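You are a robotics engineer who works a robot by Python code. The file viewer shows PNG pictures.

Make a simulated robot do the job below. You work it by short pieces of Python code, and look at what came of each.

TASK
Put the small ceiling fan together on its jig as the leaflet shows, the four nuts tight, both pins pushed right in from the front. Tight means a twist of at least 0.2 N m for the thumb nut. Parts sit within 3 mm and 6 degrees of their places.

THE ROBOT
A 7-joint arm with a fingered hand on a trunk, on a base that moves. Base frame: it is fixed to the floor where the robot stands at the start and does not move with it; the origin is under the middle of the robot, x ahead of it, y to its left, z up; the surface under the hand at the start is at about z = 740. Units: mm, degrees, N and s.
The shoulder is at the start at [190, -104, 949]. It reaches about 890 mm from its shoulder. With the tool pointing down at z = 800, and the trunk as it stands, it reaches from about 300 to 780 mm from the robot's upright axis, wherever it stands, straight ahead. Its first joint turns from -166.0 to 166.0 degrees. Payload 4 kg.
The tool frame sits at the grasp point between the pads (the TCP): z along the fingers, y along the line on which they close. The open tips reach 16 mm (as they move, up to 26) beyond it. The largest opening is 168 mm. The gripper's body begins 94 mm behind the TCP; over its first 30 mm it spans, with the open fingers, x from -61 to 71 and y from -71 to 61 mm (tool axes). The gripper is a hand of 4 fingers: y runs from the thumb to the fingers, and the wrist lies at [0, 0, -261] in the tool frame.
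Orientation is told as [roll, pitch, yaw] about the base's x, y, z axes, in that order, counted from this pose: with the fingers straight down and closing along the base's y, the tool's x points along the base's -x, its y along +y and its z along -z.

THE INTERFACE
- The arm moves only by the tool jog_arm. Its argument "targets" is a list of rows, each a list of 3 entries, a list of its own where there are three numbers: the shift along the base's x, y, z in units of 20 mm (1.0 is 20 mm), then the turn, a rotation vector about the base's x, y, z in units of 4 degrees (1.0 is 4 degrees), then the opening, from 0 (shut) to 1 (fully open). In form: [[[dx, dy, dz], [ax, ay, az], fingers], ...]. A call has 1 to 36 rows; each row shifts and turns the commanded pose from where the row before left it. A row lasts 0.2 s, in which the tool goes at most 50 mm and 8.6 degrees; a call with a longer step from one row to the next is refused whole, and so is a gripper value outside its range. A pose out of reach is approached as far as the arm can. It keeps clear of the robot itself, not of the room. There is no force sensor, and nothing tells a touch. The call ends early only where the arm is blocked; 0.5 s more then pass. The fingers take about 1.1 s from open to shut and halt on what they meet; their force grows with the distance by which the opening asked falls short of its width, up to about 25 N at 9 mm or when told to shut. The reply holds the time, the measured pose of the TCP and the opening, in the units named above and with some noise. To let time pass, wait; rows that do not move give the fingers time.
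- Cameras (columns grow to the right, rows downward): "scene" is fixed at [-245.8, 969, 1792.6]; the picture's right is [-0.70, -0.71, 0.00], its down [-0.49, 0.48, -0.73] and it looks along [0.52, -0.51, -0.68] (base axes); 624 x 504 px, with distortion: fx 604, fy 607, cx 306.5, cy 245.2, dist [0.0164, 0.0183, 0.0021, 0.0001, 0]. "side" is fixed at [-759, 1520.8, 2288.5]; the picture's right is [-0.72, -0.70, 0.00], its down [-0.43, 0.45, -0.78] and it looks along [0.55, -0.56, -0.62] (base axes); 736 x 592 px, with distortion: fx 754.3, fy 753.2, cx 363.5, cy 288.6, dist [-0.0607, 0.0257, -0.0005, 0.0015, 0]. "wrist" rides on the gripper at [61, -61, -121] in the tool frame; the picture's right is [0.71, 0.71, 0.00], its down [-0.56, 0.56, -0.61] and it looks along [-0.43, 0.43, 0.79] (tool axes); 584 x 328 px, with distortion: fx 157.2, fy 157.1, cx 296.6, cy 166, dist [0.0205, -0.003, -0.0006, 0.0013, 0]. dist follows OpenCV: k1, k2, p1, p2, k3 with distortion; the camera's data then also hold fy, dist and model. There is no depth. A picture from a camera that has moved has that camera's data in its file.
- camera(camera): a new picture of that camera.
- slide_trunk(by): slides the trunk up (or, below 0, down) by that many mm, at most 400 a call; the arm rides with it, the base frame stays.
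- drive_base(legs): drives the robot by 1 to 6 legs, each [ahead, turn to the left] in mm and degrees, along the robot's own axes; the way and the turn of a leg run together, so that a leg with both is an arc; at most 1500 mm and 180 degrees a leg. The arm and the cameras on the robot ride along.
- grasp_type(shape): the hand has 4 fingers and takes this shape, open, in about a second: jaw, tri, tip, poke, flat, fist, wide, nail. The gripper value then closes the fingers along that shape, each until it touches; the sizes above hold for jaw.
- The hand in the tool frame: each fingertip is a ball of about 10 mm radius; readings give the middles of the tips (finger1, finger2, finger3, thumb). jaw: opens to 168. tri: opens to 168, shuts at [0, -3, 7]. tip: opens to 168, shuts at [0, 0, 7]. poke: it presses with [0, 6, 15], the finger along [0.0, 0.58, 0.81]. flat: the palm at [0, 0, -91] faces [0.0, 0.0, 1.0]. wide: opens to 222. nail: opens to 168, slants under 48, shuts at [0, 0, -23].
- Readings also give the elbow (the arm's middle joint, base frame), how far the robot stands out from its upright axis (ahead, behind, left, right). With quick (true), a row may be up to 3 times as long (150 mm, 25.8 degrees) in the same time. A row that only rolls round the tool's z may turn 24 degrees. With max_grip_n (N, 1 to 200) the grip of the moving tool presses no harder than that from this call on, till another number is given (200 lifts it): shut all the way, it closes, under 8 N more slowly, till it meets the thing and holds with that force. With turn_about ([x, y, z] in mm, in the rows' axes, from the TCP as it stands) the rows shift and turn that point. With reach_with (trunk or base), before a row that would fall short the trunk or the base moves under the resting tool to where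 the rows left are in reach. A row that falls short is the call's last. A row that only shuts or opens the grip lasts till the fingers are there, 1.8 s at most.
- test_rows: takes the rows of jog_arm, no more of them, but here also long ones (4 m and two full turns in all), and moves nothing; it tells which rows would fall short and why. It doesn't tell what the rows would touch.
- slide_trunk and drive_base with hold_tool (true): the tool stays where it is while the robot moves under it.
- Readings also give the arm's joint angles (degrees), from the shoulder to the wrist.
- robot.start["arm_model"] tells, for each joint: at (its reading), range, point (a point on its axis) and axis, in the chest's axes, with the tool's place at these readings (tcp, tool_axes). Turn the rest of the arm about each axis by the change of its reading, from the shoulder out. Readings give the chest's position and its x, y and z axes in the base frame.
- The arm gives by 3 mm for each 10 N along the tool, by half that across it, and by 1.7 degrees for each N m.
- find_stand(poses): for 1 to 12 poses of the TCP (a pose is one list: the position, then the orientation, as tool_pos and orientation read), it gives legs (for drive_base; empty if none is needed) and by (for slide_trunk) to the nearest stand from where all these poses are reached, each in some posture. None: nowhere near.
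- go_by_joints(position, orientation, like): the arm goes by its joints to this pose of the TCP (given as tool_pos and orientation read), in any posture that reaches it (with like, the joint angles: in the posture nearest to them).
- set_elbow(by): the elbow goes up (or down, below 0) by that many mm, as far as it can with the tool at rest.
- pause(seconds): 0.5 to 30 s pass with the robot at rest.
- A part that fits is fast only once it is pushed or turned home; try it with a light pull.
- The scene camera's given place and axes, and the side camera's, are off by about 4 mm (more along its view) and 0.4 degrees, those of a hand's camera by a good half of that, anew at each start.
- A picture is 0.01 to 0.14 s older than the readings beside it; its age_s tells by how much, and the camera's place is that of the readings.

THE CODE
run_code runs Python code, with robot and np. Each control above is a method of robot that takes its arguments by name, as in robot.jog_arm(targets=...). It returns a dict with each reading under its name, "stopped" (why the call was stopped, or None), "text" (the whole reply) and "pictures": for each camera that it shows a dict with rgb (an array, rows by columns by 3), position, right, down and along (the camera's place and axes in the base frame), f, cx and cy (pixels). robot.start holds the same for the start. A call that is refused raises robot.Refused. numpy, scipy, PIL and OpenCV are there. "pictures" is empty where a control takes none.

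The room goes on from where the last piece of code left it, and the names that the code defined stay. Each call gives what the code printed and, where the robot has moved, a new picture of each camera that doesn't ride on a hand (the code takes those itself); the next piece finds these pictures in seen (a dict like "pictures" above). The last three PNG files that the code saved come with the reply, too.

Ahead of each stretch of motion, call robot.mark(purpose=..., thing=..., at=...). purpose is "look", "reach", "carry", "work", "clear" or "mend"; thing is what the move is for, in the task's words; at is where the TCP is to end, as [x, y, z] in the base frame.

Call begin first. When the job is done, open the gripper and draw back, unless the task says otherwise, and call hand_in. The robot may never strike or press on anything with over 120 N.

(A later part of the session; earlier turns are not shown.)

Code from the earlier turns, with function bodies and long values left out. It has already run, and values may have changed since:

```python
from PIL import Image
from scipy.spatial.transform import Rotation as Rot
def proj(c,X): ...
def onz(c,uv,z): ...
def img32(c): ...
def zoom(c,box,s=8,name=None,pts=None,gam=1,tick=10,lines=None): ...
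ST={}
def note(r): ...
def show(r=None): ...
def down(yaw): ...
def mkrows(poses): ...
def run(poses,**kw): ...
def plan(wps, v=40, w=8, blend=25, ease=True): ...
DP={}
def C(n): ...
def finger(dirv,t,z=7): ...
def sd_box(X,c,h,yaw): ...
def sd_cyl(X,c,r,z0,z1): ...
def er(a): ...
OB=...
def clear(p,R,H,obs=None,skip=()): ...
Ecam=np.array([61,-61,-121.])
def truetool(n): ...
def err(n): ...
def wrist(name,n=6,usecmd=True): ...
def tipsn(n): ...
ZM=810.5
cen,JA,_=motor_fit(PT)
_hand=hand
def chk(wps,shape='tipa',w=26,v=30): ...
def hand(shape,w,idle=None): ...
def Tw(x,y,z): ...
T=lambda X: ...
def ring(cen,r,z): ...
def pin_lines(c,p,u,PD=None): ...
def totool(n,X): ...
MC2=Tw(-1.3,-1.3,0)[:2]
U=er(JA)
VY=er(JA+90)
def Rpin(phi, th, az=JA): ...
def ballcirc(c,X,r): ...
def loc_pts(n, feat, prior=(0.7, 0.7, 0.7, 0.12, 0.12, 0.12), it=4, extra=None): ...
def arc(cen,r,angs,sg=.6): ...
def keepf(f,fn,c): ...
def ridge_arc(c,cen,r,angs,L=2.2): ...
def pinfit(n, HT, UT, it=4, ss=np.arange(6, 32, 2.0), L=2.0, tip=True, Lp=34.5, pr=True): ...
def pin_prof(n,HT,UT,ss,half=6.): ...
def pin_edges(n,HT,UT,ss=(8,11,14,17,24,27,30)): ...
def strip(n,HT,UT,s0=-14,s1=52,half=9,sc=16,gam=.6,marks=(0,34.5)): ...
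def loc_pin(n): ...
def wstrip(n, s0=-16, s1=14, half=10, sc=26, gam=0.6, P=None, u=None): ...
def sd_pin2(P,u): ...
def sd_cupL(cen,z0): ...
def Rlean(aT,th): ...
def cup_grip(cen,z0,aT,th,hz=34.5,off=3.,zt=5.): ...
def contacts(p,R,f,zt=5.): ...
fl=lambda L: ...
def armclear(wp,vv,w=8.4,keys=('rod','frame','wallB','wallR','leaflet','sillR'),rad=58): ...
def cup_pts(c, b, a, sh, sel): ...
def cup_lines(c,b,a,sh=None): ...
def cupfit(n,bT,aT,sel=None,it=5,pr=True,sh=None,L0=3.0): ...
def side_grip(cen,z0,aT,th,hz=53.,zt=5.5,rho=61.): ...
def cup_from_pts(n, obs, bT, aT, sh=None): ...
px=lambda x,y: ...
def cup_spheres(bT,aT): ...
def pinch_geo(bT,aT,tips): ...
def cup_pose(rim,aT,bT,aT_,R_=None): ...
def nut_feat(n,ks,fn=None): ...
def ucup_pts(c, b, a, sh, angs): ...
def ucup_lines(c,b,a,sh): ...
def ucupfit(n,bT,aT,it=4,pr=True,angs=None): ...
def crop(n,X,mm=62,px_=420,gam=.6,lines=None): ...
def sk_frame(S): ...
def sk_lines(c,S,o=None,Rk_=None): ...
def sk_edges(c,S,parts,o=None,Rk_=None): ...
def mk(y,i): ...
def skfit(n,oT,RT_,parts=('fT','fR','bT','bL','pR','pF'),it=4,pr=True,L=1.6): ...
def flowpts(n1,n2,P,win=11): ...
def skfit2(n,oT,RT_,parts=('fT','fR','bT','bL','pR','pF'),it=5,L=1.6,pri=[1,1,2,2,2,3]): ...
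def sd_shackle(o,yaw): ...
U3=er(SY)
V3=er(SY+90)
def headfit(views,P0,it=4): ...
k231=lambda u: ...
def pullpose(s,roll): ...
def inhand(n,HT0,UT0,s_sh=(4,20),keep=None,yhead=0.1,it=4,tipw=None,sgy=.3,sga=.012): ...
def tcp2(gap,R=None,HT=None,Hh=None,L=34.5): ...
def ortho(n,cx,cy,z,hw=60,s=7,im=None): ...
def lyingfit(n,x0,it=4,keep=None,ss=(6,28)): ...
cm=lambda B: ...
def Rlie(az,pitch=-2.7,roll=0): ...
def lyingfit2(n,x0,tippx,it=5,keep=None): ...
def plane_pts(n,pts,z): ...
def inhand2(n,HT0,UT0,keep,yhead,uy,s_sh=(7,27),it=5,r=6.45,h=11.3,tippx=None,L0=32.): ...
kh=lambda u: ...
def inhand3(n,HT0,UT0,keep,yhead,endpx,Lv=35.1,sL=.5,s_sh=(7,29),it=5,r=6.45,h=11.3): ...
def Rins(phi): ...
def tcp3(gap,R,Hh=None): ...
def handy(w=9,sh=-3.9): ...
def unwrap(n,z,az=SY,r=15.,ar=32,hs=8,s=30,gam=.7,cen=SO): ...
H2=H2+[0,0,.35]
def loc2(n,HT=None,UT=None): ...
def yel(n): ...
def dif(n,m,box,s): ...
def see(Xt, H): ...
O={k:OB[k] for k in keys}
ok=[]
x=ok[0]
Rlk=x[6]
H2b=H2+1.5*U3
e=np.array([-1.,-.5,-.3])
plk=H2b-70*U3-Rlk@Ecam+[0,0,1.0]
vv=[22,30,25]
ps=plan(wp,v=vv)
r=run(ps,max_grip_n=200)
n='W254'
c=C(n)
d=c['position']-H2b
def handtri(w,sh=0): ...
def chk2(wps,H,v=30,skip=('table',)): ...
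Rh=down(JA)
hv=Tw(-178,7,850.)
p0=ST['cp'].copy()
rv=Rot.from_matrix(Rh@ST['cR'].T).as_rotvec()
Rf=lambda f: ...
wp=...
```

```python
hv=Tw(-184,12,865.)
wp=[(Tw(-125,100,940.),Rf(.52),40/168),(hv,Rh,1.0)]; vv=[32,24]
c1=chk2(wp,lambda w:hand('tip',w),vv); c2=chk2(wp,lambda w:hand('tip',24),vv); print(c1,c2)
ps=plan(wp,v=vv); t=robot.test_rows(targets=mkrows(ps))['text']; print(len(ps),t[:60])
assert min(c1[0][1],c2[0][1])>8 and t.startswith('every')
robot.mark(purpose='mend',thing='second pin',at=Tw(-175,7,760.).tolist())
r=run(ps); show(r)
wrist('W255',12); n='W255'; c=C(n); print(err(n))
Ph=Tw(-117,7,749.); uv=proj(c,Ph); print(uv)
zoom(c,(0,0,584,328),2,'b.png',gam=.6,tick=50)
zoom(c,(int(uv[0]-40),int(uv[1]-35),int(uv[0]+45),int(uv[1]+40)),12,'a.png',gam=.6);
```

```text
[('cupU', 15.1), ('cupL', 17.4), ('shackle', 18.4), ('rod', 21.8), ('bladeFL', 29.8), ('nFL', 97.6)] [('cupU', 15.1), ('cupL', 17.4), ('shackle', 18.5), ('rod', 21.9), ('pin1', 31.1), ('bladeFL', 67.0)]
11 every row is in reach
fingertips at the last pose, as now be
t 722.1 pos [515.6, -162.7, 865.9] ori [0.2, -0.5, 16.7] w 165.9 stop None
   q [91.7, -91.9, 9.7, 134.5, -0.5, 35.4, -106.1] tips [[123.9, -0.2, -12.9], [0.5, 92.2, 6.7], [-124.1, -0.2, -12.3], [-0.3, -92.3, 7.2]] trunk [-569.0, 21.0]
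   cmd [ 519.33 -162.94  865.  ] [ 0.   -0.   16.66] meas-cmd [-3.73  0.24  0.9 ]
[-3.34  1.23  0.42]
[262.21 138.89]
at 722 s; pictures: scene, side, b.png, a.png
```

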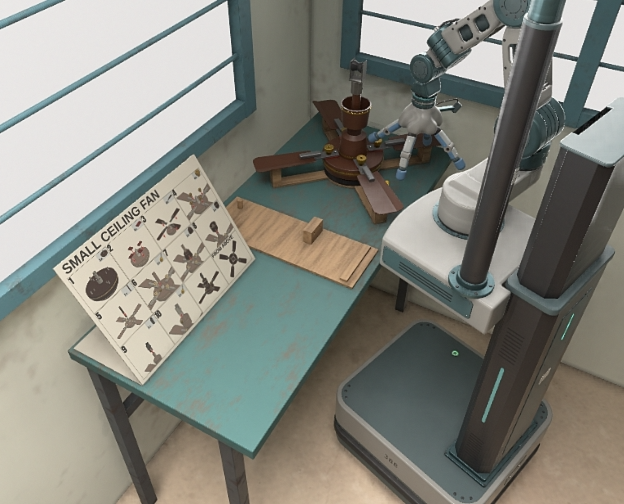

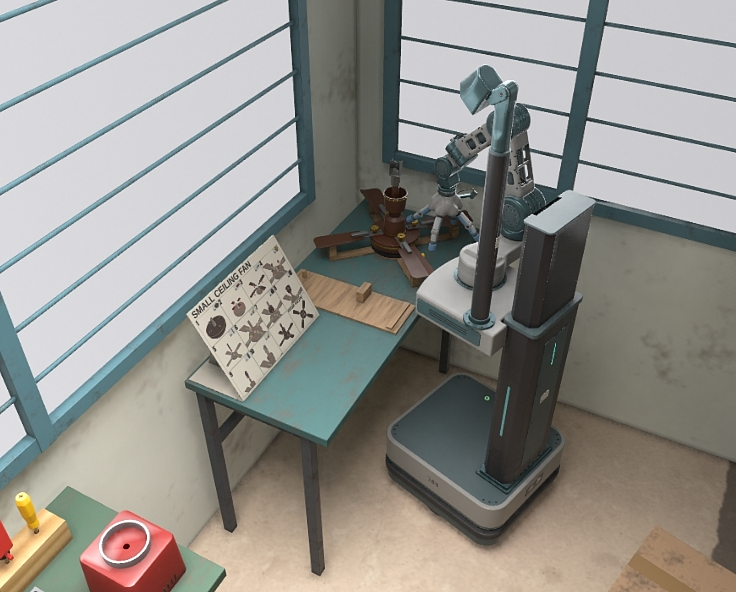

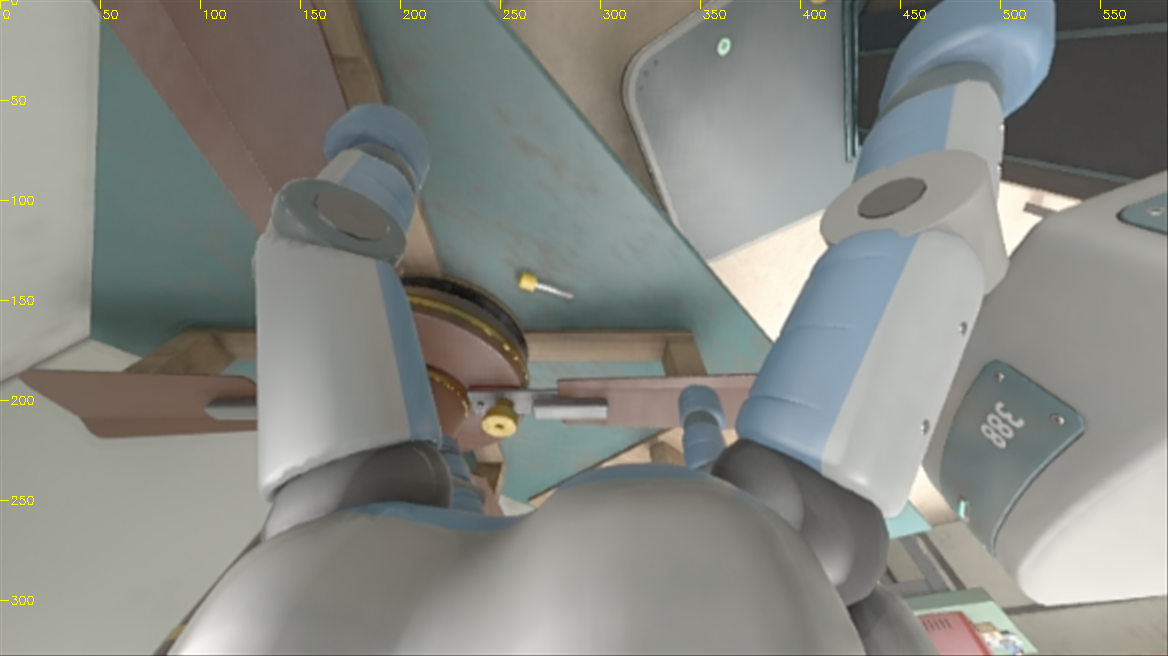

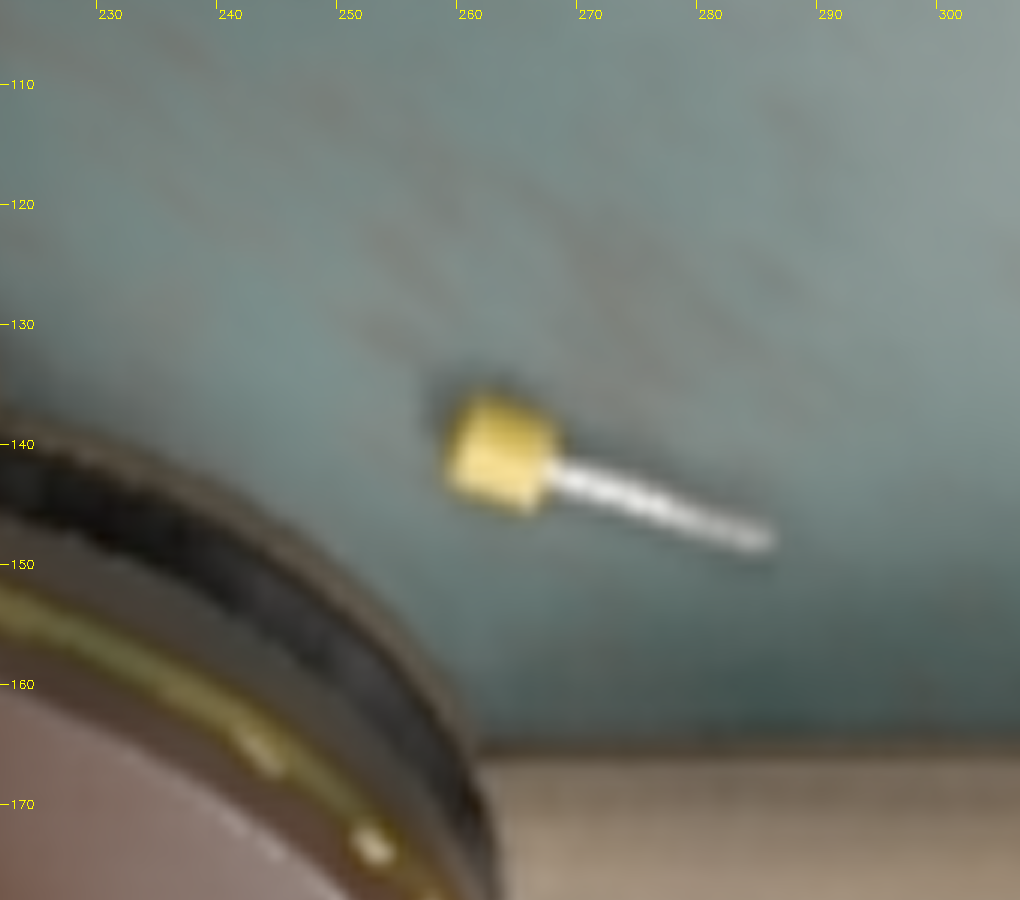

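```python
n='W255'; loc_pts(n,nut_feat(n,['FL'])); c=C(n)
for z in (748.7,744.7): print(z,'tip',T(onz(c,np.array([286.6,148.2]),z)).round(1))
hu=onz(c,np.array([267.6,142.0]),748.7); he=onz(c,np.array([259.9,139.3]),748.7); print('underside',T(hu).round(1),'end',T(he).round(1),np.linalg.norm(hu-he))
for z in (748.7,744.7):
    tp=onz(c,np.array([286.6,148.2]),z); d=tp-hu; print('L',np.linalg.norm(d).round(1),'az',np.degrees(np.arctan2(d[1],d[0])).round(1))
print('base plate edge',[np.linalg.norm(onz(c,np.array(u),745.)[:2]-MC2[:2]).round(1) for u in ([240,144.],[252,152.],[260,162.])])
print('table edge',[T(onz(c,np.array(u),742.3)).round(0) for u in ([240,0.],[300,66.],[355,131.],[390,174.])])
print('jig arm edge',[T(onz(c,np.array(u),742.3)).round(0) for u in ([265,165.],[330,166.],[346,166.])])
tp=onz(c,np.array([286.6,148.2]),748.7); u=(tp-hu)/np.linalg.norm(tp-hu); p,R=truetool(n)
Image.fromarray(strip(n,totool(n,hu),R.T@u,s0=-18,s1=42,half=14,sc=20)).save('b.png')
```

```text
W255 dp [-0.06 -1.43 -0.95  0.13 -0.06  0.05] res [(0.07, 0.16)] err [-3.46 -0.52 -0.75]
748.7 tip [-133.8   45.9  748.7]
744.7 tip [-131.8   47.5  744.7]
underside [-120.1   14.9  748.7] end [-115.     2.6  748.7] 13.268989523849422
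L 33.9 az 130.6
L 34.9 az 126.5
base plate edge [np.float64(81.0), np.float64(81.4), np.float64(80.3)]
table edge [array([-229., -110.,  742.]), array([-234.,  -24.,  742.]), array([-235.,  105.,  742.]), array([-233.,  237.,  742.])]
jig arm edge [array([-73.,  45., 742.]), array([-161.,  136.,  742.]), array([-183.,  158.,  742.])]
at 722 s; pictures: b.png
```

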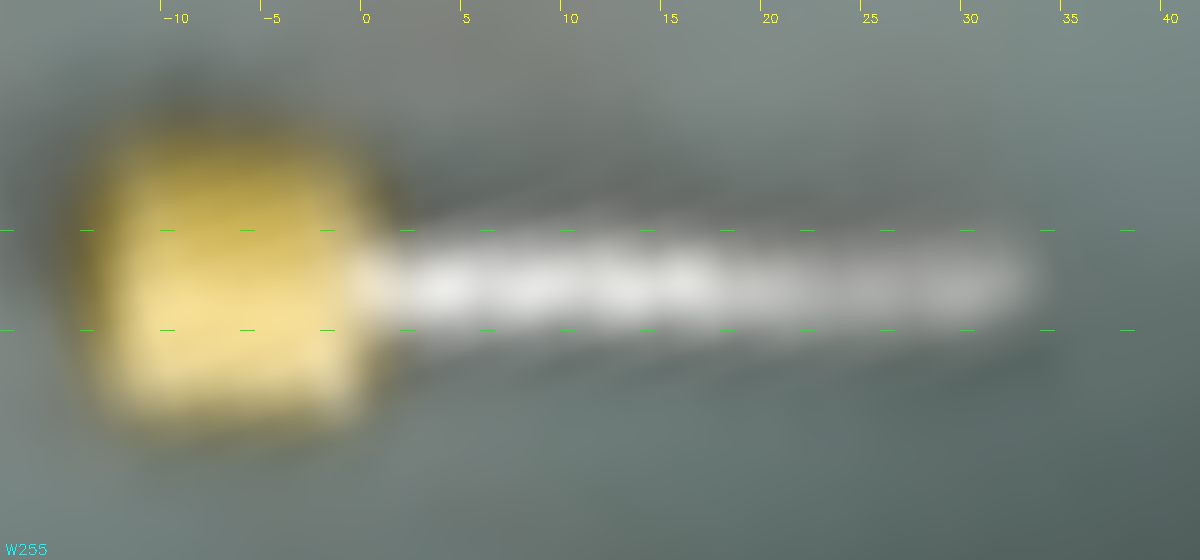

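```python
print(ZM, T(MC2))
n='W255'; c=C(n)
for z in (ZM,ZM-4,ZM-8): print(z,[np.linalg.norm(onz(c,np.array(u),z)[:2]-MC2[:2]).round(1) for u in ([222,161.],[240,170.],[252,181.])])
zoom(c,(195,120,380,235),6,'a.png',gam=.6,lines=[ring(MC2,r_,z_) if False else np.array([np.r_[MC2[:2],z_]+r_*er(a) for a in range(130,280,5)]) for r_,z_ in ((80,ZM),(80,745))])
OB['motor']=lambda X:sd_cyl(X,MC2,82,740,ZM)
O={k:OB[k] for k in ('motor','bladeFL','bladeFR','nFL','nFR','cupL','cupU','post0','post1','post2','post3','arm0','arm1','arm2','arm3')}
def Rtri(th): return down(JA+th-90)
for y in (10,-5,-20):
    print('y',y)
    for th in (70,85,100,112,130,150,180):
        print('  ',th,[(x,)+(lambda c_:(float(c_[0]),c_[1]))(clear(Tw(x,y,758.8),Rtri(th),handtri(20),obs=O)[0]) for x in (-140,-150,-160,-170)])
```

```text
Traceback (most recent call last):
  File "code394", line 1, in <module>
    print(ZM, T(MC2))
              ~^^^^^
  File "code234", line 4, in <lambda>
    T=lambda X:(Rz(JA).T@(X-M0)).round(1)
                          ~^~~
ValueError: operands could not be broadcast together with shapes (2,) (3,)
at 722 s; pictures: none, as the robot has not moved
```

```python
print(ZM)
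n='W255'; c=C(n)
for z in (ZM,ZM-4,ZM-8): print(z,[np.linalg.norm(onz(c,np.array(u),z)[:2]-MC2[:2]).round(1) for u in ([222,161.],[240,170.],[252,181.])])
zoom(c,(195,120,380,235),6,'a.png',gam=.6,lines=[np.array([np.r_[MC2[:2],z_]+r_*er(a) for a in range(130,280,5)]) for r_,z_ in ((80,ZM),(80,745))])
OB['motor']=lambda X:sd_cyl(X,np.r_[MC2[:2],0],82,740,ZM)
O={k:OB[k] for k in ('motor','bladeFL','bladeFR','nFL','nFR','cupL','cupU','post0','post1','post2','post3','arm0','arm1','arm2','arm3')}
def Rtri(th): return down(JA+th-90)
for y in (10,-5,-20):
    print('y',y)
    for th in (70,85,100,112,130,150,180):
        print('  ',th,[(x,)+(lambda c_:(float(c_[0]),c_[1]))(clear(Tw(x,y,758.8),Rtri(th),handtri(20),obs=O)[0]) for x in (-140,-150,-160,-170)])
```

```text
810.5
810.5 [np.float64(89.7), np.float64(89.6), np.float64(87.4)]
806.5 [np.float64(85.9), np.float64(85.9), np.float64(84.3)]
802.5 [np.float64(82.1), np.float64(82.2), np.float64(81.2)]
y 10
   70 [(-140, -11.9, 'bladeFL'), (-150, -5.5, 'arm1'), (-160, -4.1, 'arm1'), (-170, 2.0, 'arm1')]
   85 [(-140, -10.1, 'motor'), (-150, -0.1, 'motor'), (-160, 7.8, 'arm1'), (-170, 14.4, 'bladeFL')]
   100 [(-140, -7.2, 'motor'), (-150, 2.6, 'motor'), (-160, 12.3, 'motor'), (-170, 22.2, 'motor')]
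   112 [(-140, -1.0, 'motor'), (-150, 8.5, 'motor'), (-160, 18.0, 'motor'), (-170, 24.1, 'bladeFL')]
   130 [(-140, 5.8, 'bladeFL'), (-150, 6.9, 'bladeFL'), (-160, 12.1, 'bladeFL'), (-170, 18.5, 'bladeFL')]
   150 [(-140, -1.8, 'motor'), (-150, 6.3, 'bladeFL'), (-160, 12.6, 'bladeFL'), (-170, 19.0, 'bladeFL')]
   180 [(-140, -9.8, 'motor'), (-150, 0.1, 'motor'), (-160, 10.1, 'motor'), (-170, 20.0, 'motor')]
y -5
   70 [(-140, -5.5, 'arm1'), (-150, -1.3, 'arm1'), (-160, 5.3, 'arm1'), (-170, 12.2, 'arm1')]
   85 [(-140, -9.9, 'motor'), (-150, 0.1, 'motor'), (-160, 10.0, 'motor'), (-170, 20.0, 'motor')]
   100 [(-140, -9.5, 'motor'), (-150, 0.5, 'motor'), (-160, 10.5, 'motor'), (-170, 20.4, 'motor')]
   112 [(-140, -5.0, 'motor'), (-150, 4.9, 'motor'), (-160, 14.8, 'motor'), (-170, 22.7, 'bladeFR')]
   130 [(-140, 3.1, 'bladeFR'), (-150, 6.9, 'bladeFR'), (-160, 13.2, 'bladeFR'), (-170, 19.7, 'bladeFR')]
   150 [(-140, 1.9, 'motor'), (-150, 11.5, 'motor'), (-160, 18.2, 'bladeFR'), (-170, 22.6, 'bladeFR')]
   180 [(-140, -10.4, 'motor'), (-150, -0.5, 'motor'), (-160, 9.5, 'motor'), (-170, 19.5, 'motor')]
y -20
   70 [(-140, 0.5, 'motor'), (-150, 8.8, 'arm1'), (-160, 11.3, 'bladeFR'), (-170, 15.3, 'bladeFR')]
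   85 [(-140, -7.1, 'motor'), (-150, 2.6, 'motor'), (-160, 12.3, 'motor'), (-170, 22.1, 'motor')]
   100 [(-140, -9.2, 'motor'), (-150, 0.7, 'motor'), (-160, 10.2, 'bladeFR'), (-170, 16.6, 'bladeFR')]
   112 [(-140, -7.3, 'bladeFR'), (-150, -0.6, 'bladeFR'), (-160, 5.5, 'bladeFR'), (-170, 11.8, 'bladeFR')]
   130 [(-140, -10.3, 'bladeFR'), (-150, -3.7, 'bladeFR'), (-160, 2.7, 'bladeFR'), (-170, 8.8, 'bladeFR')]
   150 [(-140, 5.0, 'bladeFR'), (-150, 2.2, 'bladeFR'), (-160, 5.3, 'bladeFR'), (-170, 11.5, 'bladeFR')]
   180 [(-140, -8.5, 'motor'), (-150, 1.3, 'motor'), (-160, 11.1, 'motor'), (-170, 21.0, 'motor')]
at 722 s; pictures: a.png
```

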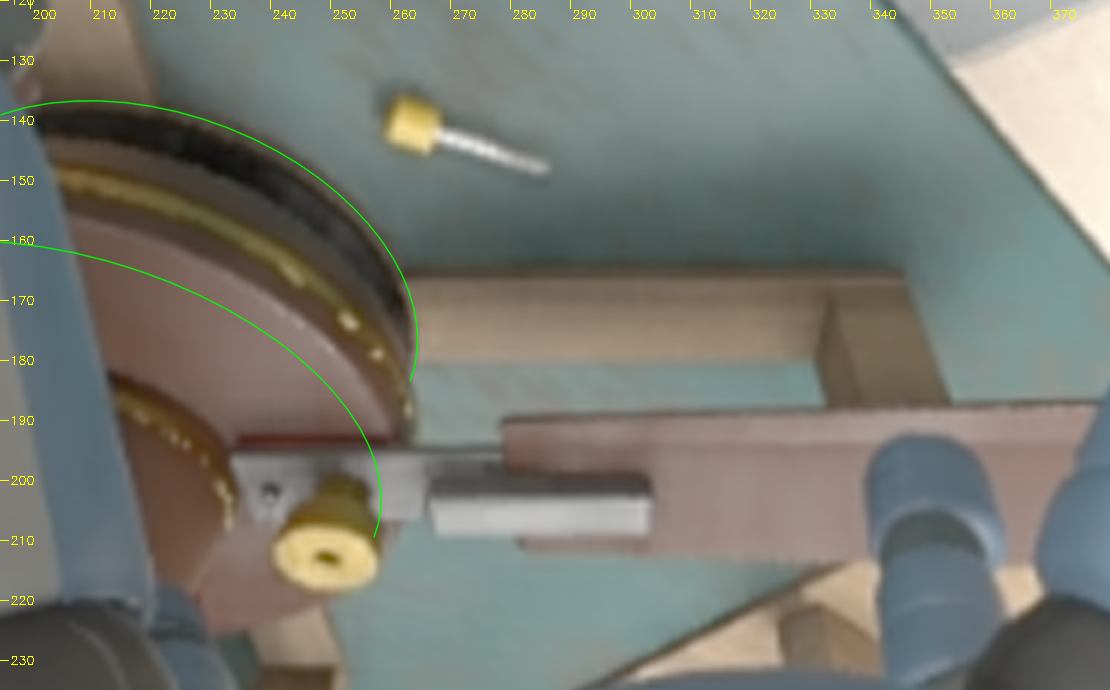

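```python
OB['motor']=lambda X:sd_cyl(X,np.r_[MC2[:2],0],88,740,809)
OB['table']=lambda X:sd_box(X,Tw(10,200,722.3),np.array([243,567,20]),JA)
PU=Tw(-120.1,14.9,748.8); UU=er(JA+112); OB['pin2']=sd_pin2(PU,UU)
lat=er(JA+202)
Rk=Rpin(0,-1.0,JA+9); wk=138; tk=wk/2+9.3
f3=Rk@np.array([-tk,0,7.])
Bs=PU-1.0*UU-20.3*lat; Bs[2]=754.2
print(T(Bs),T(Bs-f3),fl(clear(Bs-f3,Rk,handtri(wk))[:6]))
e=np.array([-2.,-.3,-.3])
wp=[(Bs-f3+[0,0,62]-4*U-e,Rk,wk/168),(Bs-f3+[0,0,18]-e,None,wk/168),(Bs-f3+[0,0,3]-e,None,wk/168)]; vv=[25,25,10]
print(chk2(wp,handtri(168),vv),chk2(wp,handtri(wk),vv))
print(robot.test_rows(targets=mkrows(plan(wp,v=vv)+[(Bs-f3+45*er(JA+192),Rk,.8)]))['text'][:100])
```

```text
[-100.9   21.6  754.2] [-178.1    9.3  762.6] [(2.6, 'table'), (3.8, 'motor'), (4.7, 'pin2'), (24.5, 'bladeFR'), (26.8, 'bladeFL'), (30.0, 'arm1')]
[('motor', -10.7), ('bladeFR', 15.2), ('arm1', 17.8), ('bladeFL', 18.0), ('pin2', 20.2), ('nFL', 25.1)] [('motor', 1.8), ('pin2', 7.4), ('bladeFL', 18.0), ('bladeFR', 23.5), ('nFL', 36.9)]
every row is in reach
fingertips at the last pose, as now bent (base frame): [[373.0, -239.0, 777.0]
at 722 s; pictures: scene, side
```

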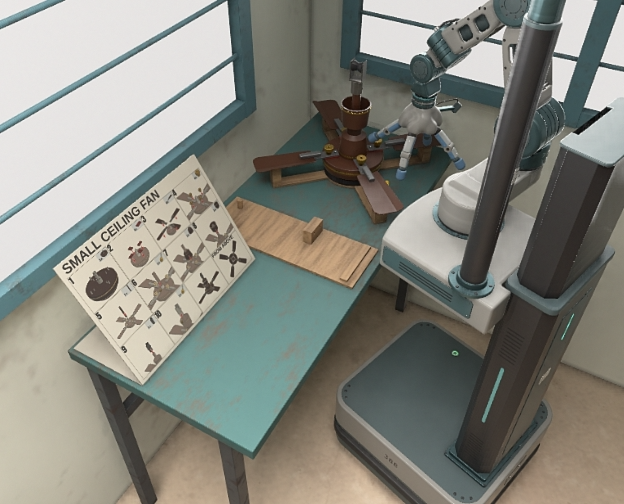

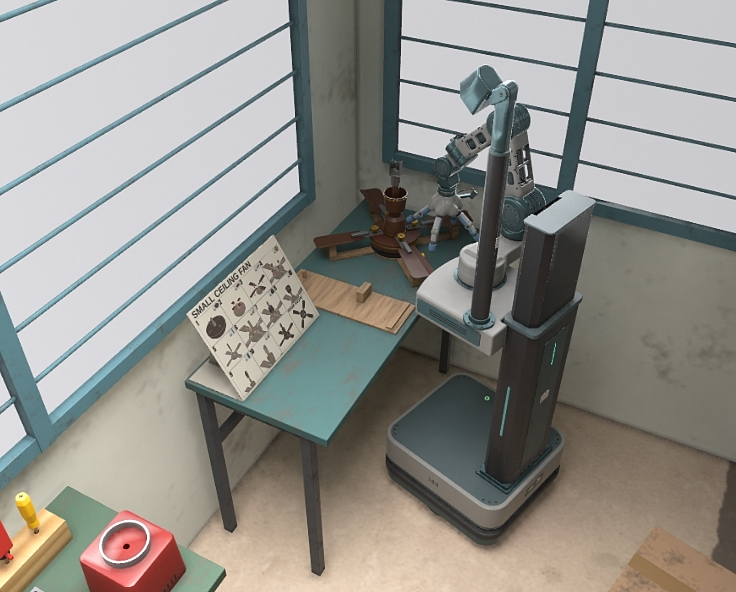

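```python
robot.mark(purpose='mend',thing='second pin',at=(Bs-f3).tolist())
r=note(robot.grasp_type(shape='tri')); ST['g']=1.0; print(r['fingertips'])
q_=Bs-f3-e
wp=[(q_+[0,0,78]-8*U,Rk,wk/168),(q_+[0,0,24]-6*U,None,wk/168),(q_+[0,0,3]-.7*U,None,wk/168)]; vv=[10,22,9]
ps=[(p_,R_,wk/168) for p_,R_,g_ in plan(wp,v=vv)]
r=run(ps); show(r)
wrist('W256',12); n='W256'; loc_pts(n,nut_feat(n,['FL'])); c=C(n); print('f3',T(tipsn(n)[2]))
zoom(c,(0,0,584,328),2,'b.png',gam=.6,tick=50)
PDn=dict(r=6.8,h=12.4,rs=2.4,L=34.); uv=proj(c,PU); print(uv); b=(int(uv[0]-35),int(uv[1]-30),int(uv[0]+45),int(uv[1]+40))
Image.fromarray(np.hstack([zoom(c,b,10,gam=.6),zoom(c,b,10,gam=.6,lines=pin_lines(c,PU,UU,PDn)+[ballcirc(c,tipsn(n)[2],10)])])).save('a.png')
```

```text
[[95.9, 0.1, 5.6], [0.5, 94.0, 6.2], [-94.4, 0.4, 6.3], [0.2, -93.5, 5.5]]
t 725.2 pos [526.3, -164.9, 765.0] ori [0.0, 0.6, 25.5] w 139.0 stop None
   q [89.9, -90.6, 31.3, 131.7, 0.3, 17.5, -114.9] tips [[78.7, -0.1, 6.1], [-0.3, 77.5, 7.3], [-77.6, -0.5, 7.0], [0.5, -77.8, 7.2]] trunk [-569.0, 21.0]
   cmd [ 527.07 -163.69  765.87] [ 0.    1.   25.66] meas-cmd [-0.77 -1.21 -0.87]
W256 dp [-0.74  0.68 -0.13 -0.01 -0.03 -0.1 ] res [(-0.05, 0.7)] err [-1.81  0.51 -0.62]
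f3 [-101.7   21.6  757.4]
[255.32 177.64]
at 725 s; pictures: scene, side, b.png, a.png
```

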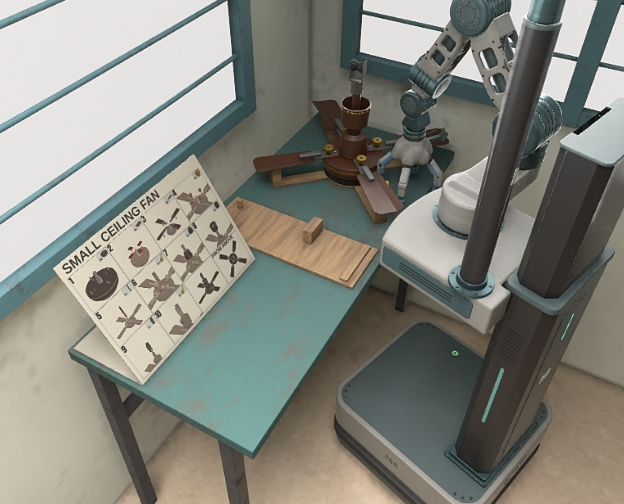

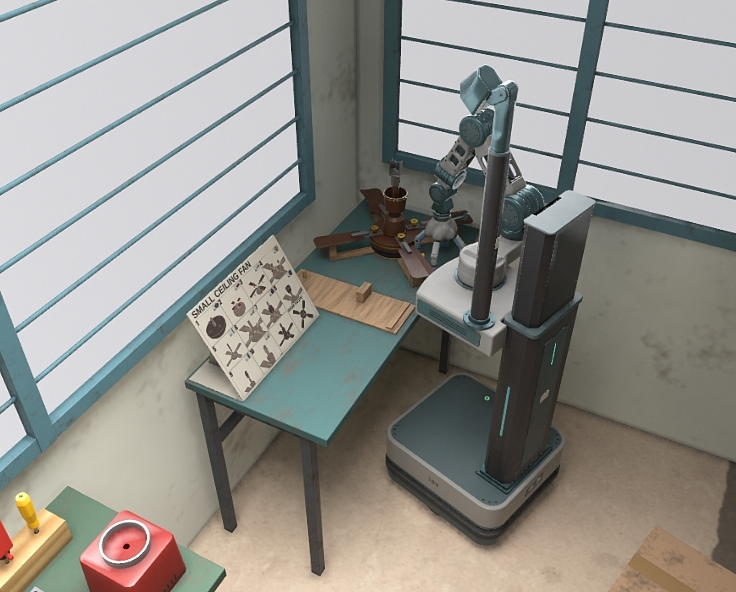

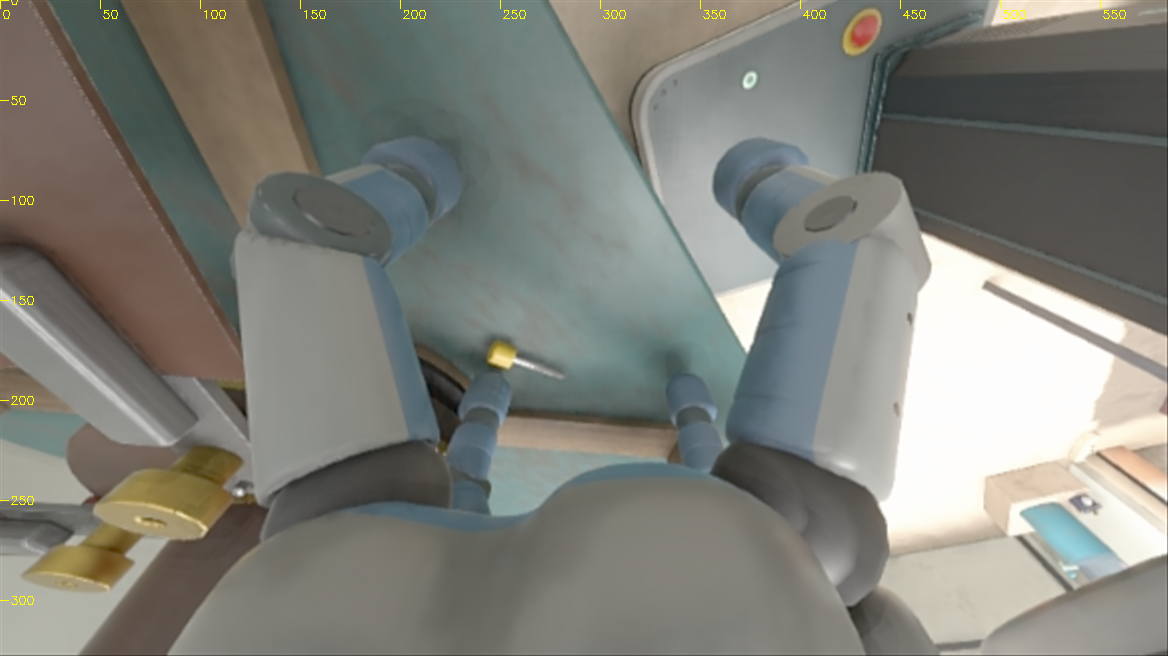

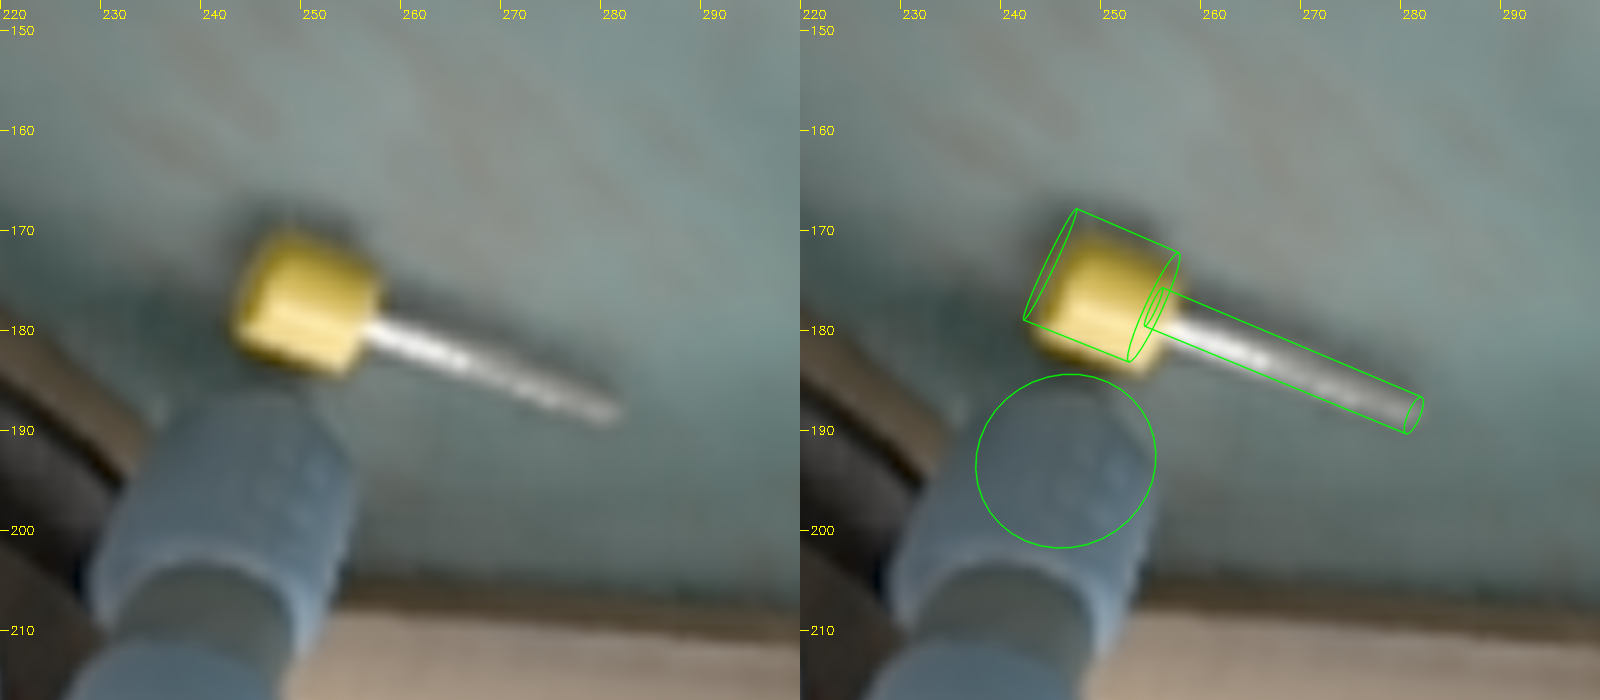

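```python
DP.pop('W256',None)
def tabpin(n,head0,tip0,pr=True,img=None):
    # head blob centroid and shank ridge, pin resting on its rim and tip
    c=C(n); im=img32(c); x0,y0=int(head0[0])-14,int(head0[1])-14; sub=im[y0:y0+29,x0:x0+29]; y=((sub[...,0]+sub[...,1])/2-sub[...,2])/(sub[...,:2].mean(2)+10); w=np.clip((y-.12)/.2,0,1)
    yy,xx=np.mgrid[:29,:29]; hc=np.array([x0+(w*xx).sum()/w.sum(),y0+(w*yy).sum()/w.sum()])
    Hc=onz(c,hc,749.7); tp=onz(c,np.array(tip0,float),744.7); u=tp-Hc; L=np.linalg.norm(u); u/=L; th=np.degrees(np.arctan2(u[1],u[0]))-JA
    P=Hc+6.2*u; f3=tipsn(n)[2]; d=f3-P; uh=er(JA+th)
    if pr: print(n,'head px',hc.round(1),'centre',T(Hc),'theta',round(th,1),'L',round(L-6.2,1),'| ball: along',round(d@uh,1),'behind',round(-d@er(JA+th+90),1),'z',round(f3[2],1))
    return P,u,th
tabpin('W255',(263.5,141),(286.6,148.2)); PU,UU,thp=tabpin('W256',(251,177.5),(282,188.7)); print(err('W256'))
```

```text
W255 head px [262.6 141.7] centre [-115.1    8.4  749.7] theta 113.2 L 36.6 | ball: along -23.2 behind 48.9 z 877.4
W256 head px [250.5 177.4] centre [-115.8    9.9  749.7] theta 109.1 L 35.9 | ball: along -1.0 behind 17.4 z 757.5
[-0.86 -0.25 -0.5 ]
at 725 s; pictures: none, as the robot has not moved
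```

```python
p0=ST['cp'].copy(); Rk=ST['cR']; d=er(JA+199); dz=np.array([0,0,-3.6]); g=wk/168
r=run([(p0+dz*.7,Rk,g),(p0+dz+1*d,Rk,g)]+[(p0+dz+s*d,Rk,g) for s in (3,6,9,12,14.5)]); show(r)
def lookpin(n,hpx,box=(225,150,305,215)):
    wrist(n,10); c=C(n); zoom(c,box,11,'a.png',gam=.6,tick=5); return c
lookpin('W257',None);
```

```text
t 726.9 pos [514.8, -173.3, 761.9] ori [-0.1, 0.6, 25.5] w 139.0 stop None
   q [91.4, -90.2, 31.4, 133.4, 0.3, 15.8, -116.7] tips [[78.7, -0.1, 6.1], [-0.3, 77.5, 7.3], [-77.6, -0.5, 7.0], [0.5, -77.8, 7.2]] trunk [-569.0, 21.0]
   cmd [ 515.28 -172.14  762.27] [ 0.    1.   25.66] meas-cmd [-0.48 -1.16 -0.37]
at 727 s; pictures: scene, side, a.png
```

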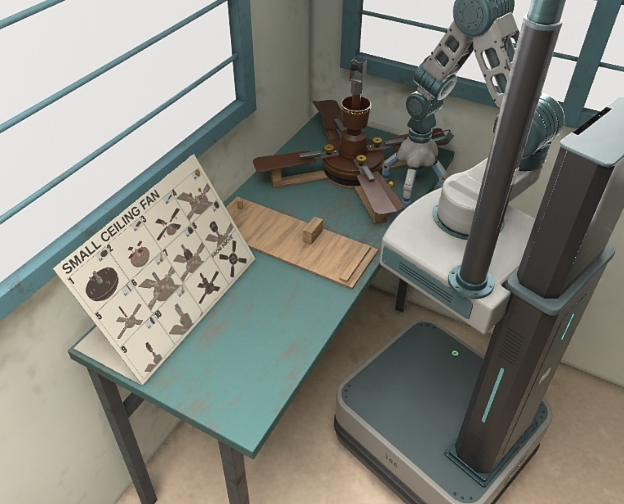

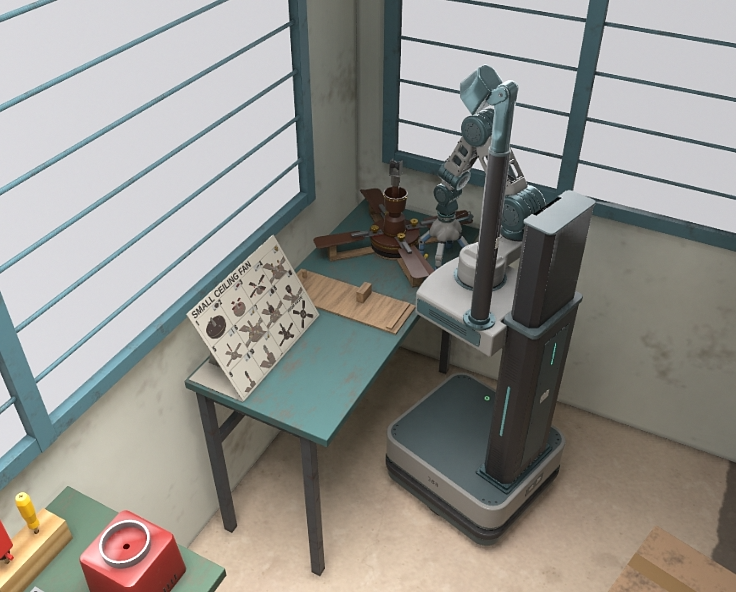

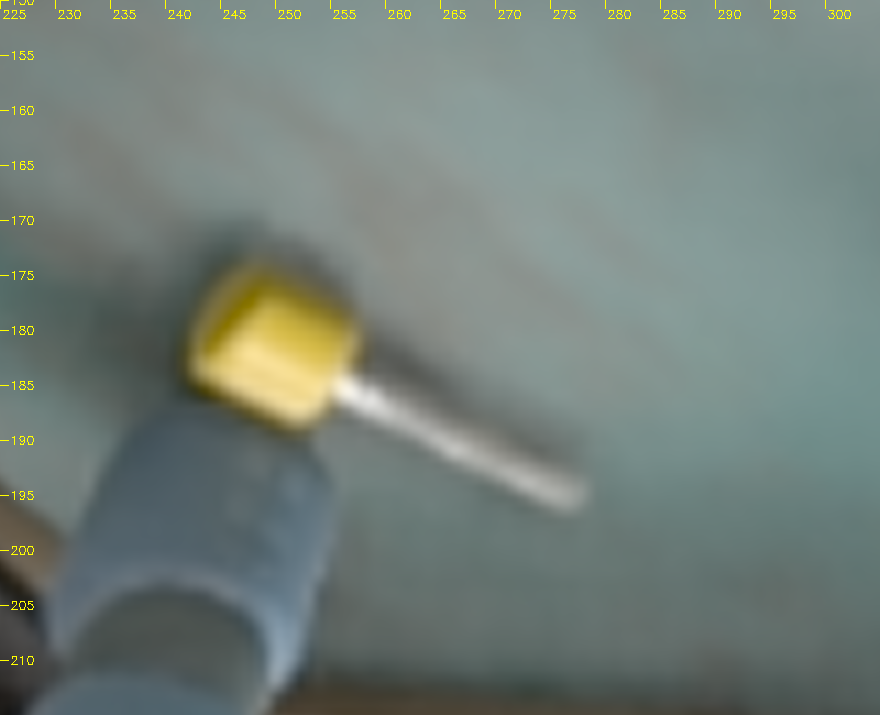

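```python
PU,UU,thp=tabpin('W257',(249.5,181.5),(278,195.3)); print(T(tipsn('W257')[2]))
```

```text
W257 head px [249.6 181.5] centre [-126.7    7.3  749.7] theta 99.6 L 35.7 | ball: along 0.2 behind 13.5 z 754.2
[-114.4   15.7  754.2]
at 727 s; pictures: none, as the robot has not moved
```

```python
p0=ST['cp'].copy(); d=er(JA+174)
r=run([(p0+s*d,Rk,g) for s in (2,5.5,9,12.5,16,19)]); show(r)
lookpin('W258',None);
```

```text
t 728.4 pos [495.4, -176.3, 762.1] ori [-0.1, 0.6, 25.5] w 139.0 stop None
   q [93.0, -91.2, 30.0, 136.6, 0.4, 13.9, -117.4] tips [[78.7, -0.1, 6.1], [-0.3, 77.5, 7.3], [-77.6, -0.5, 7.0], [0.5, -77.8, 7.2]] trunk [-569.0, 21.0]
   cmd [ 496.61 -175.65  762.27] [ 0.    1.   25.66] meas-cmd [-1.21 -0.65 -0.17]
at 729 s; pictures: scene, side, a.png
```

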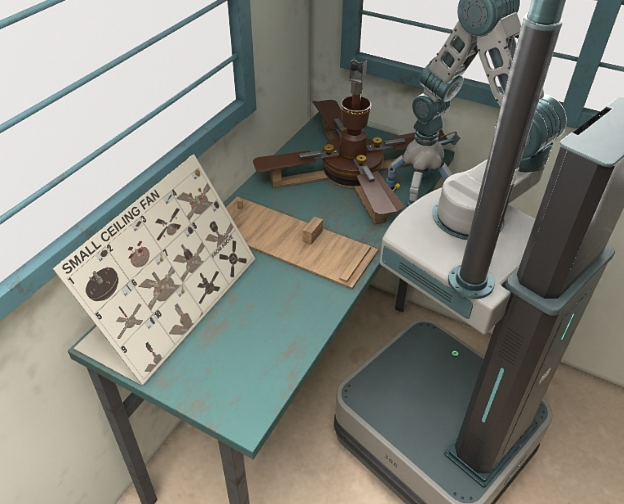

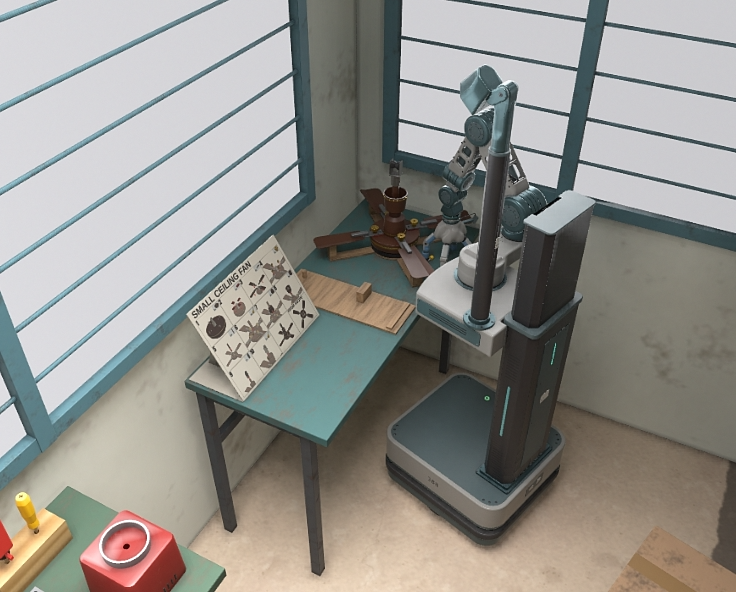

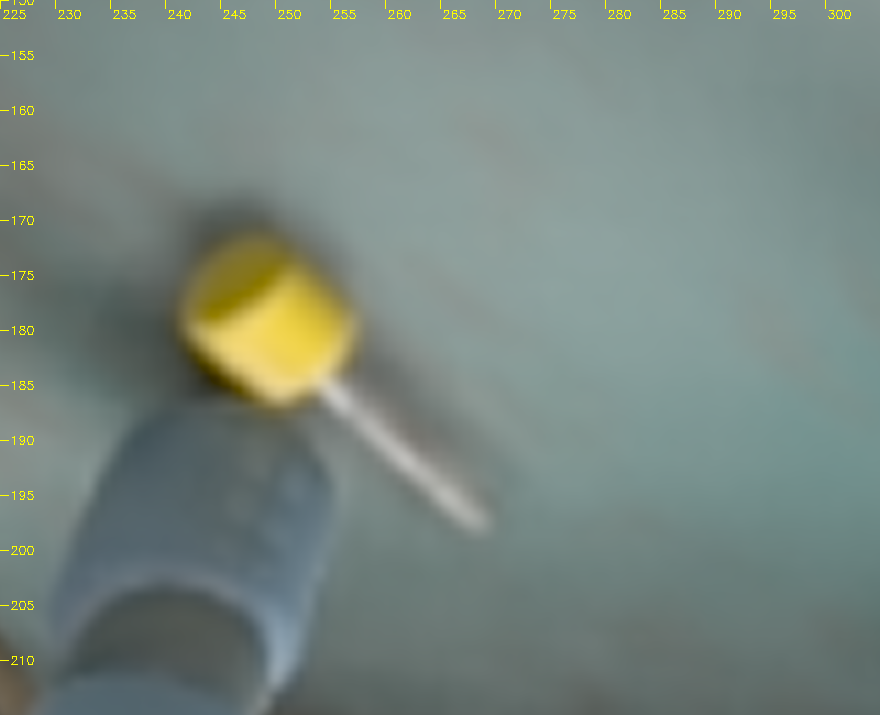

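```python
PU,UU,thp=tabpin('W258',(249.5,179),(269.3,198.2)); print(T(tipsn('W258')[2]),T(PU),T(PU+34*UU))
```

```text
W258 head px [249.1 179.4] centre [-147.1    6.7  749.7] theta 79.6 L 36.0 | ball: along 7.3 behind 11.8 z 754.2
[-133.    17.8  754.2] [-146.    12.8  749. ] [-139.9   46.   744.9]
at 729 s; pictures: none, as the robot has not moved
```

```python
O={k:OB[k] for k in ('motor','bladeFL','bladeFR','nFL','nFR','cupL','cupU','post0','post1','post2','post3','arm0','arm1','arm2','arm3')}
for (x,y,th) in ((-147,6.7,80),(-152,7.8,75),(-157,9.3,70),(-162,11,65),(-166.5,13.5,60),(-160,5,90)):
    R=down(JA+th-45); print(x,y,th,[fl(clear(Tw(x,y,759.8),R,hand('jaw',w),obs=O)[:2]) for w in (17,32)])
```

```text
-147 6.7 80 [[(8.4, 'motor'), (13.0, 'bladeFL')], [(5.5, 'motor'), (9.7, 'bladeFR')]]
-152 7.8 75 [[(9.8, 'motor'), (15.9, 'bladeFL')], [(6.4, 'motor'), (13.1, 'bladeFL')]]
-157 9.3 70 [[(11.7, 'motor'), (18.8, 'bladeFL')], [(7.8, 'motor'), (16.0, 'bladeFL')]]
-162 11 65 [[(14.0, 'motor'), (22.0, 'bladeFL')], [(9.7, 'motor'), (19.2, 'bladeFL')]]
-166.5 13.5 60 [[(16.5, 'motor'), (24.7, 'bladeFL')], [(11.8, 'motor'), (22.0, 'bladeFL')]]
-160 5 90 [[(16.0, 'bladeFL'), (21.8, 'bladeFR')], [(11.2, 'bladeFL'), (16.4, 'bladeFR')]]
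at 729 s; pictures: none, as the robot has not moved
```

```python
Hc=PU-6.2*UU; OB['pin2']=sd_pin2(PU,UU)
Rj=down(JA+thp-45); pj=np.r_[Hc[:2],760.2]
p0=ST['cp'].copy(); e=err('W258'); print(e)
rv=Rot.from_matrix(Rj@ST['cR'].T).as_rotvec(); Rf=lambda f:Rot.from_rotvec(rv*f).as_matrix()@ST['cR']
hv=pj+[0,0,8]-e
top=lambda f,h:np.r_[(p0+f*(hv-p0))[:2],p0[2]+h]
ps=[(p0+[0,0,6]+1.2*U+1.0*VY,Rf(0),138/168),(p0+[0,0,16]+2*U+1*VY,Rf(.03),135/168),(top(.1,22),Rf(.12),105/168),(top(.28,23),Rf(.3),72/168),(top(.5,23),Rf(.52),45/168),(top(.72,23),Rf(.75),34/168),(top(.9,22),Rf(.92),34/168),(top(.98,17),Rf(1),34/168),(top(1,10),Rj,34/168),(hv,Rj,34/168)]
lag=[138]+[168*g_ for _,_,g_ in ps]
for i,(p_,R_,g_) in enumerate(ps): print(T(p_).round(0),round(168*g_),fl(clear(p_+e,R_,hand('jaw',168*g_),skip=('table',))[:2]),fl(clear(p_+e,R_,hand('jaw',lag[i]),skip=('table',))[:2]))
print(robot.test_rows(targets=mkrows(ps))['text'][:60])
```

```text
[-0.26 -0.06 -0.16]
[-208.    7.  768.] 138 [(4.1, 'pin2'), (33.2, 'motor')] [(4.1, 'pin2'), (33.2, 'motor')]
[-207.    7.  778.] 135 [(10.3, 'pin2'), (33.4, 'motor')] [(11.2, 'pin2'), (32.8, 'motor')]
[-203.    6.  784.] 105 [(12.0, 'pin2'), (36.5, 'bladeFL')] [(17.7, 'pin2'), (30.3, 'motor')]
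[-192.    6.  785.] 72 [(13.3, 'pin2'), (30.1, 'bladeFL')] [(17.4, 'pin2'), (27.7, 'bladeFL')]
[-178.    6.  785.] 45 [(13.4, 'pin2'), (23.6, 'bladeFL')] [(16.3, 'pin2'), (20.1, 'bladeFL')]
[-164.    7.  785.] 34 [(13.9, 'pin2'), (16.6, 'bladeFL')] [(14.8, 'bladeFL'), (15.7, 'pin2')]
[-153.    7.  784.] 34 [(11.3, 'bladeFL'), (16.7, 'pin2')] [(11.3, 'bladeFL'), (16.7, 'pin2')]
[-148.    7.  779.] 34 [(8.5, 'bladeFL'), (11.8, 'bladeFR')] [(8.5, 'bladeFL'), (11.8, 'bladeFR')]
[-147.    7.  772.] 34 [(8.4, 'bladeFL'), (8.9, 'bladeFR')] [(8.4, 'bladeFL'), (8.9, 'bladeFR')]
[-147.    7.  768.] 34 [(7.0, 'motor'), (8.5, 'bladeFR')] [(7.0, 'motor'), (8.5, 'bladeFR')]
every row is in reach
fingertips at the last pose, as now be
at 729 s; pictures: scene, side
```

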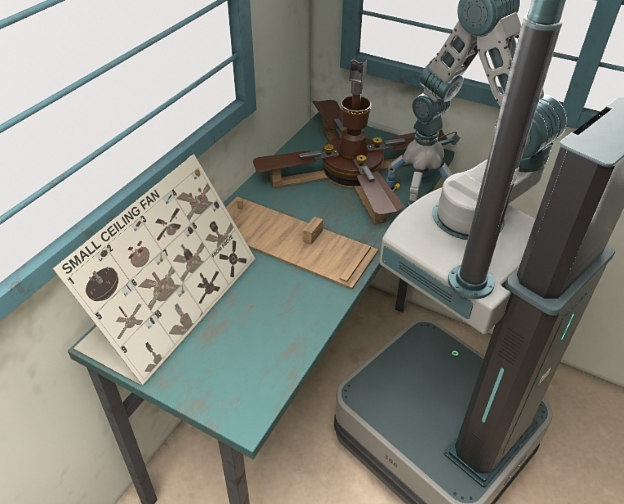

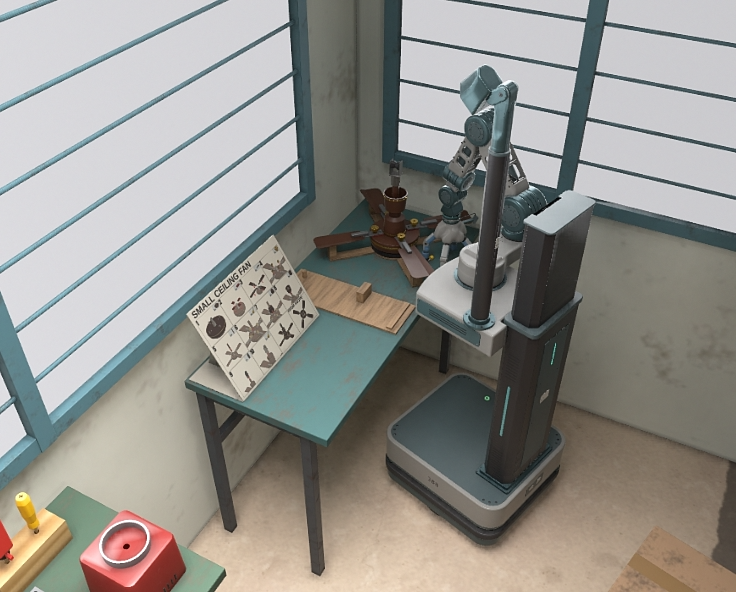

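```python
robot.mark(purpose='mend',thing='second pin',at=pj.tolist())
r=run([(p0+[0,0,7]+1.2*U+1.0*VY,Rf(0),140/168),(p0+[0,0,17]+1*U+1*VY,Rf(0),150/168),(p0+[0,0,22],Rf(0),1.0)])
r=note(robot.grasp_type(shape='jaw')); ST['g']=1.0
ps=[(top(.02,23),Rf(.03),135/168),(top(.1,23),Rf(.12),102/168),(top(.28,23),Rf(.3),70/168),(top(.5,23),Rf(.52),44/168),(top(.72,23),Rf(.75),34/168),(top(.9,22),Rf(.92),34/168),(top(.98,17),Rf(1),34/168),(top(1,10),Rj,34/168),(hv,Rj,34/168)]
r=run(ps); show(r)
wrist('W259',12); n='W259'; c=C(n); print(err(n))
Image.fromarray(np.hstack([zoom(c,(250,115,345,205),8,gam=.6),zoom(c,(250,115,345,205),8,gam=.6,lines=pin_lines(c,PU,UU,PDn))])).save('a.png')
```

```text
t 732.9 pos [556.1, -157.4, 768.9] ori [0.2, -0.3, 51.0] w 33.8 stop None
   q [87.0, -88.2, 32.6, 127.4, -0.3, 19.8, -139.7] tips [[27.0, -0.4, 6.3], [0.3, 29.1, 7.3], [-26.8, 0.0, 7.6], [0.0, -27.7, 6.7]] trunk [-569.0, 21.0]
   cmd [ 556.48 -157.37  768.36] [ 0.    0.   51.28] meas-cmd [-0.38 -0.03  0.54]
[-0.27  0.43  0.1 ]
at 733 s; pictures: scene, side, a.png
```

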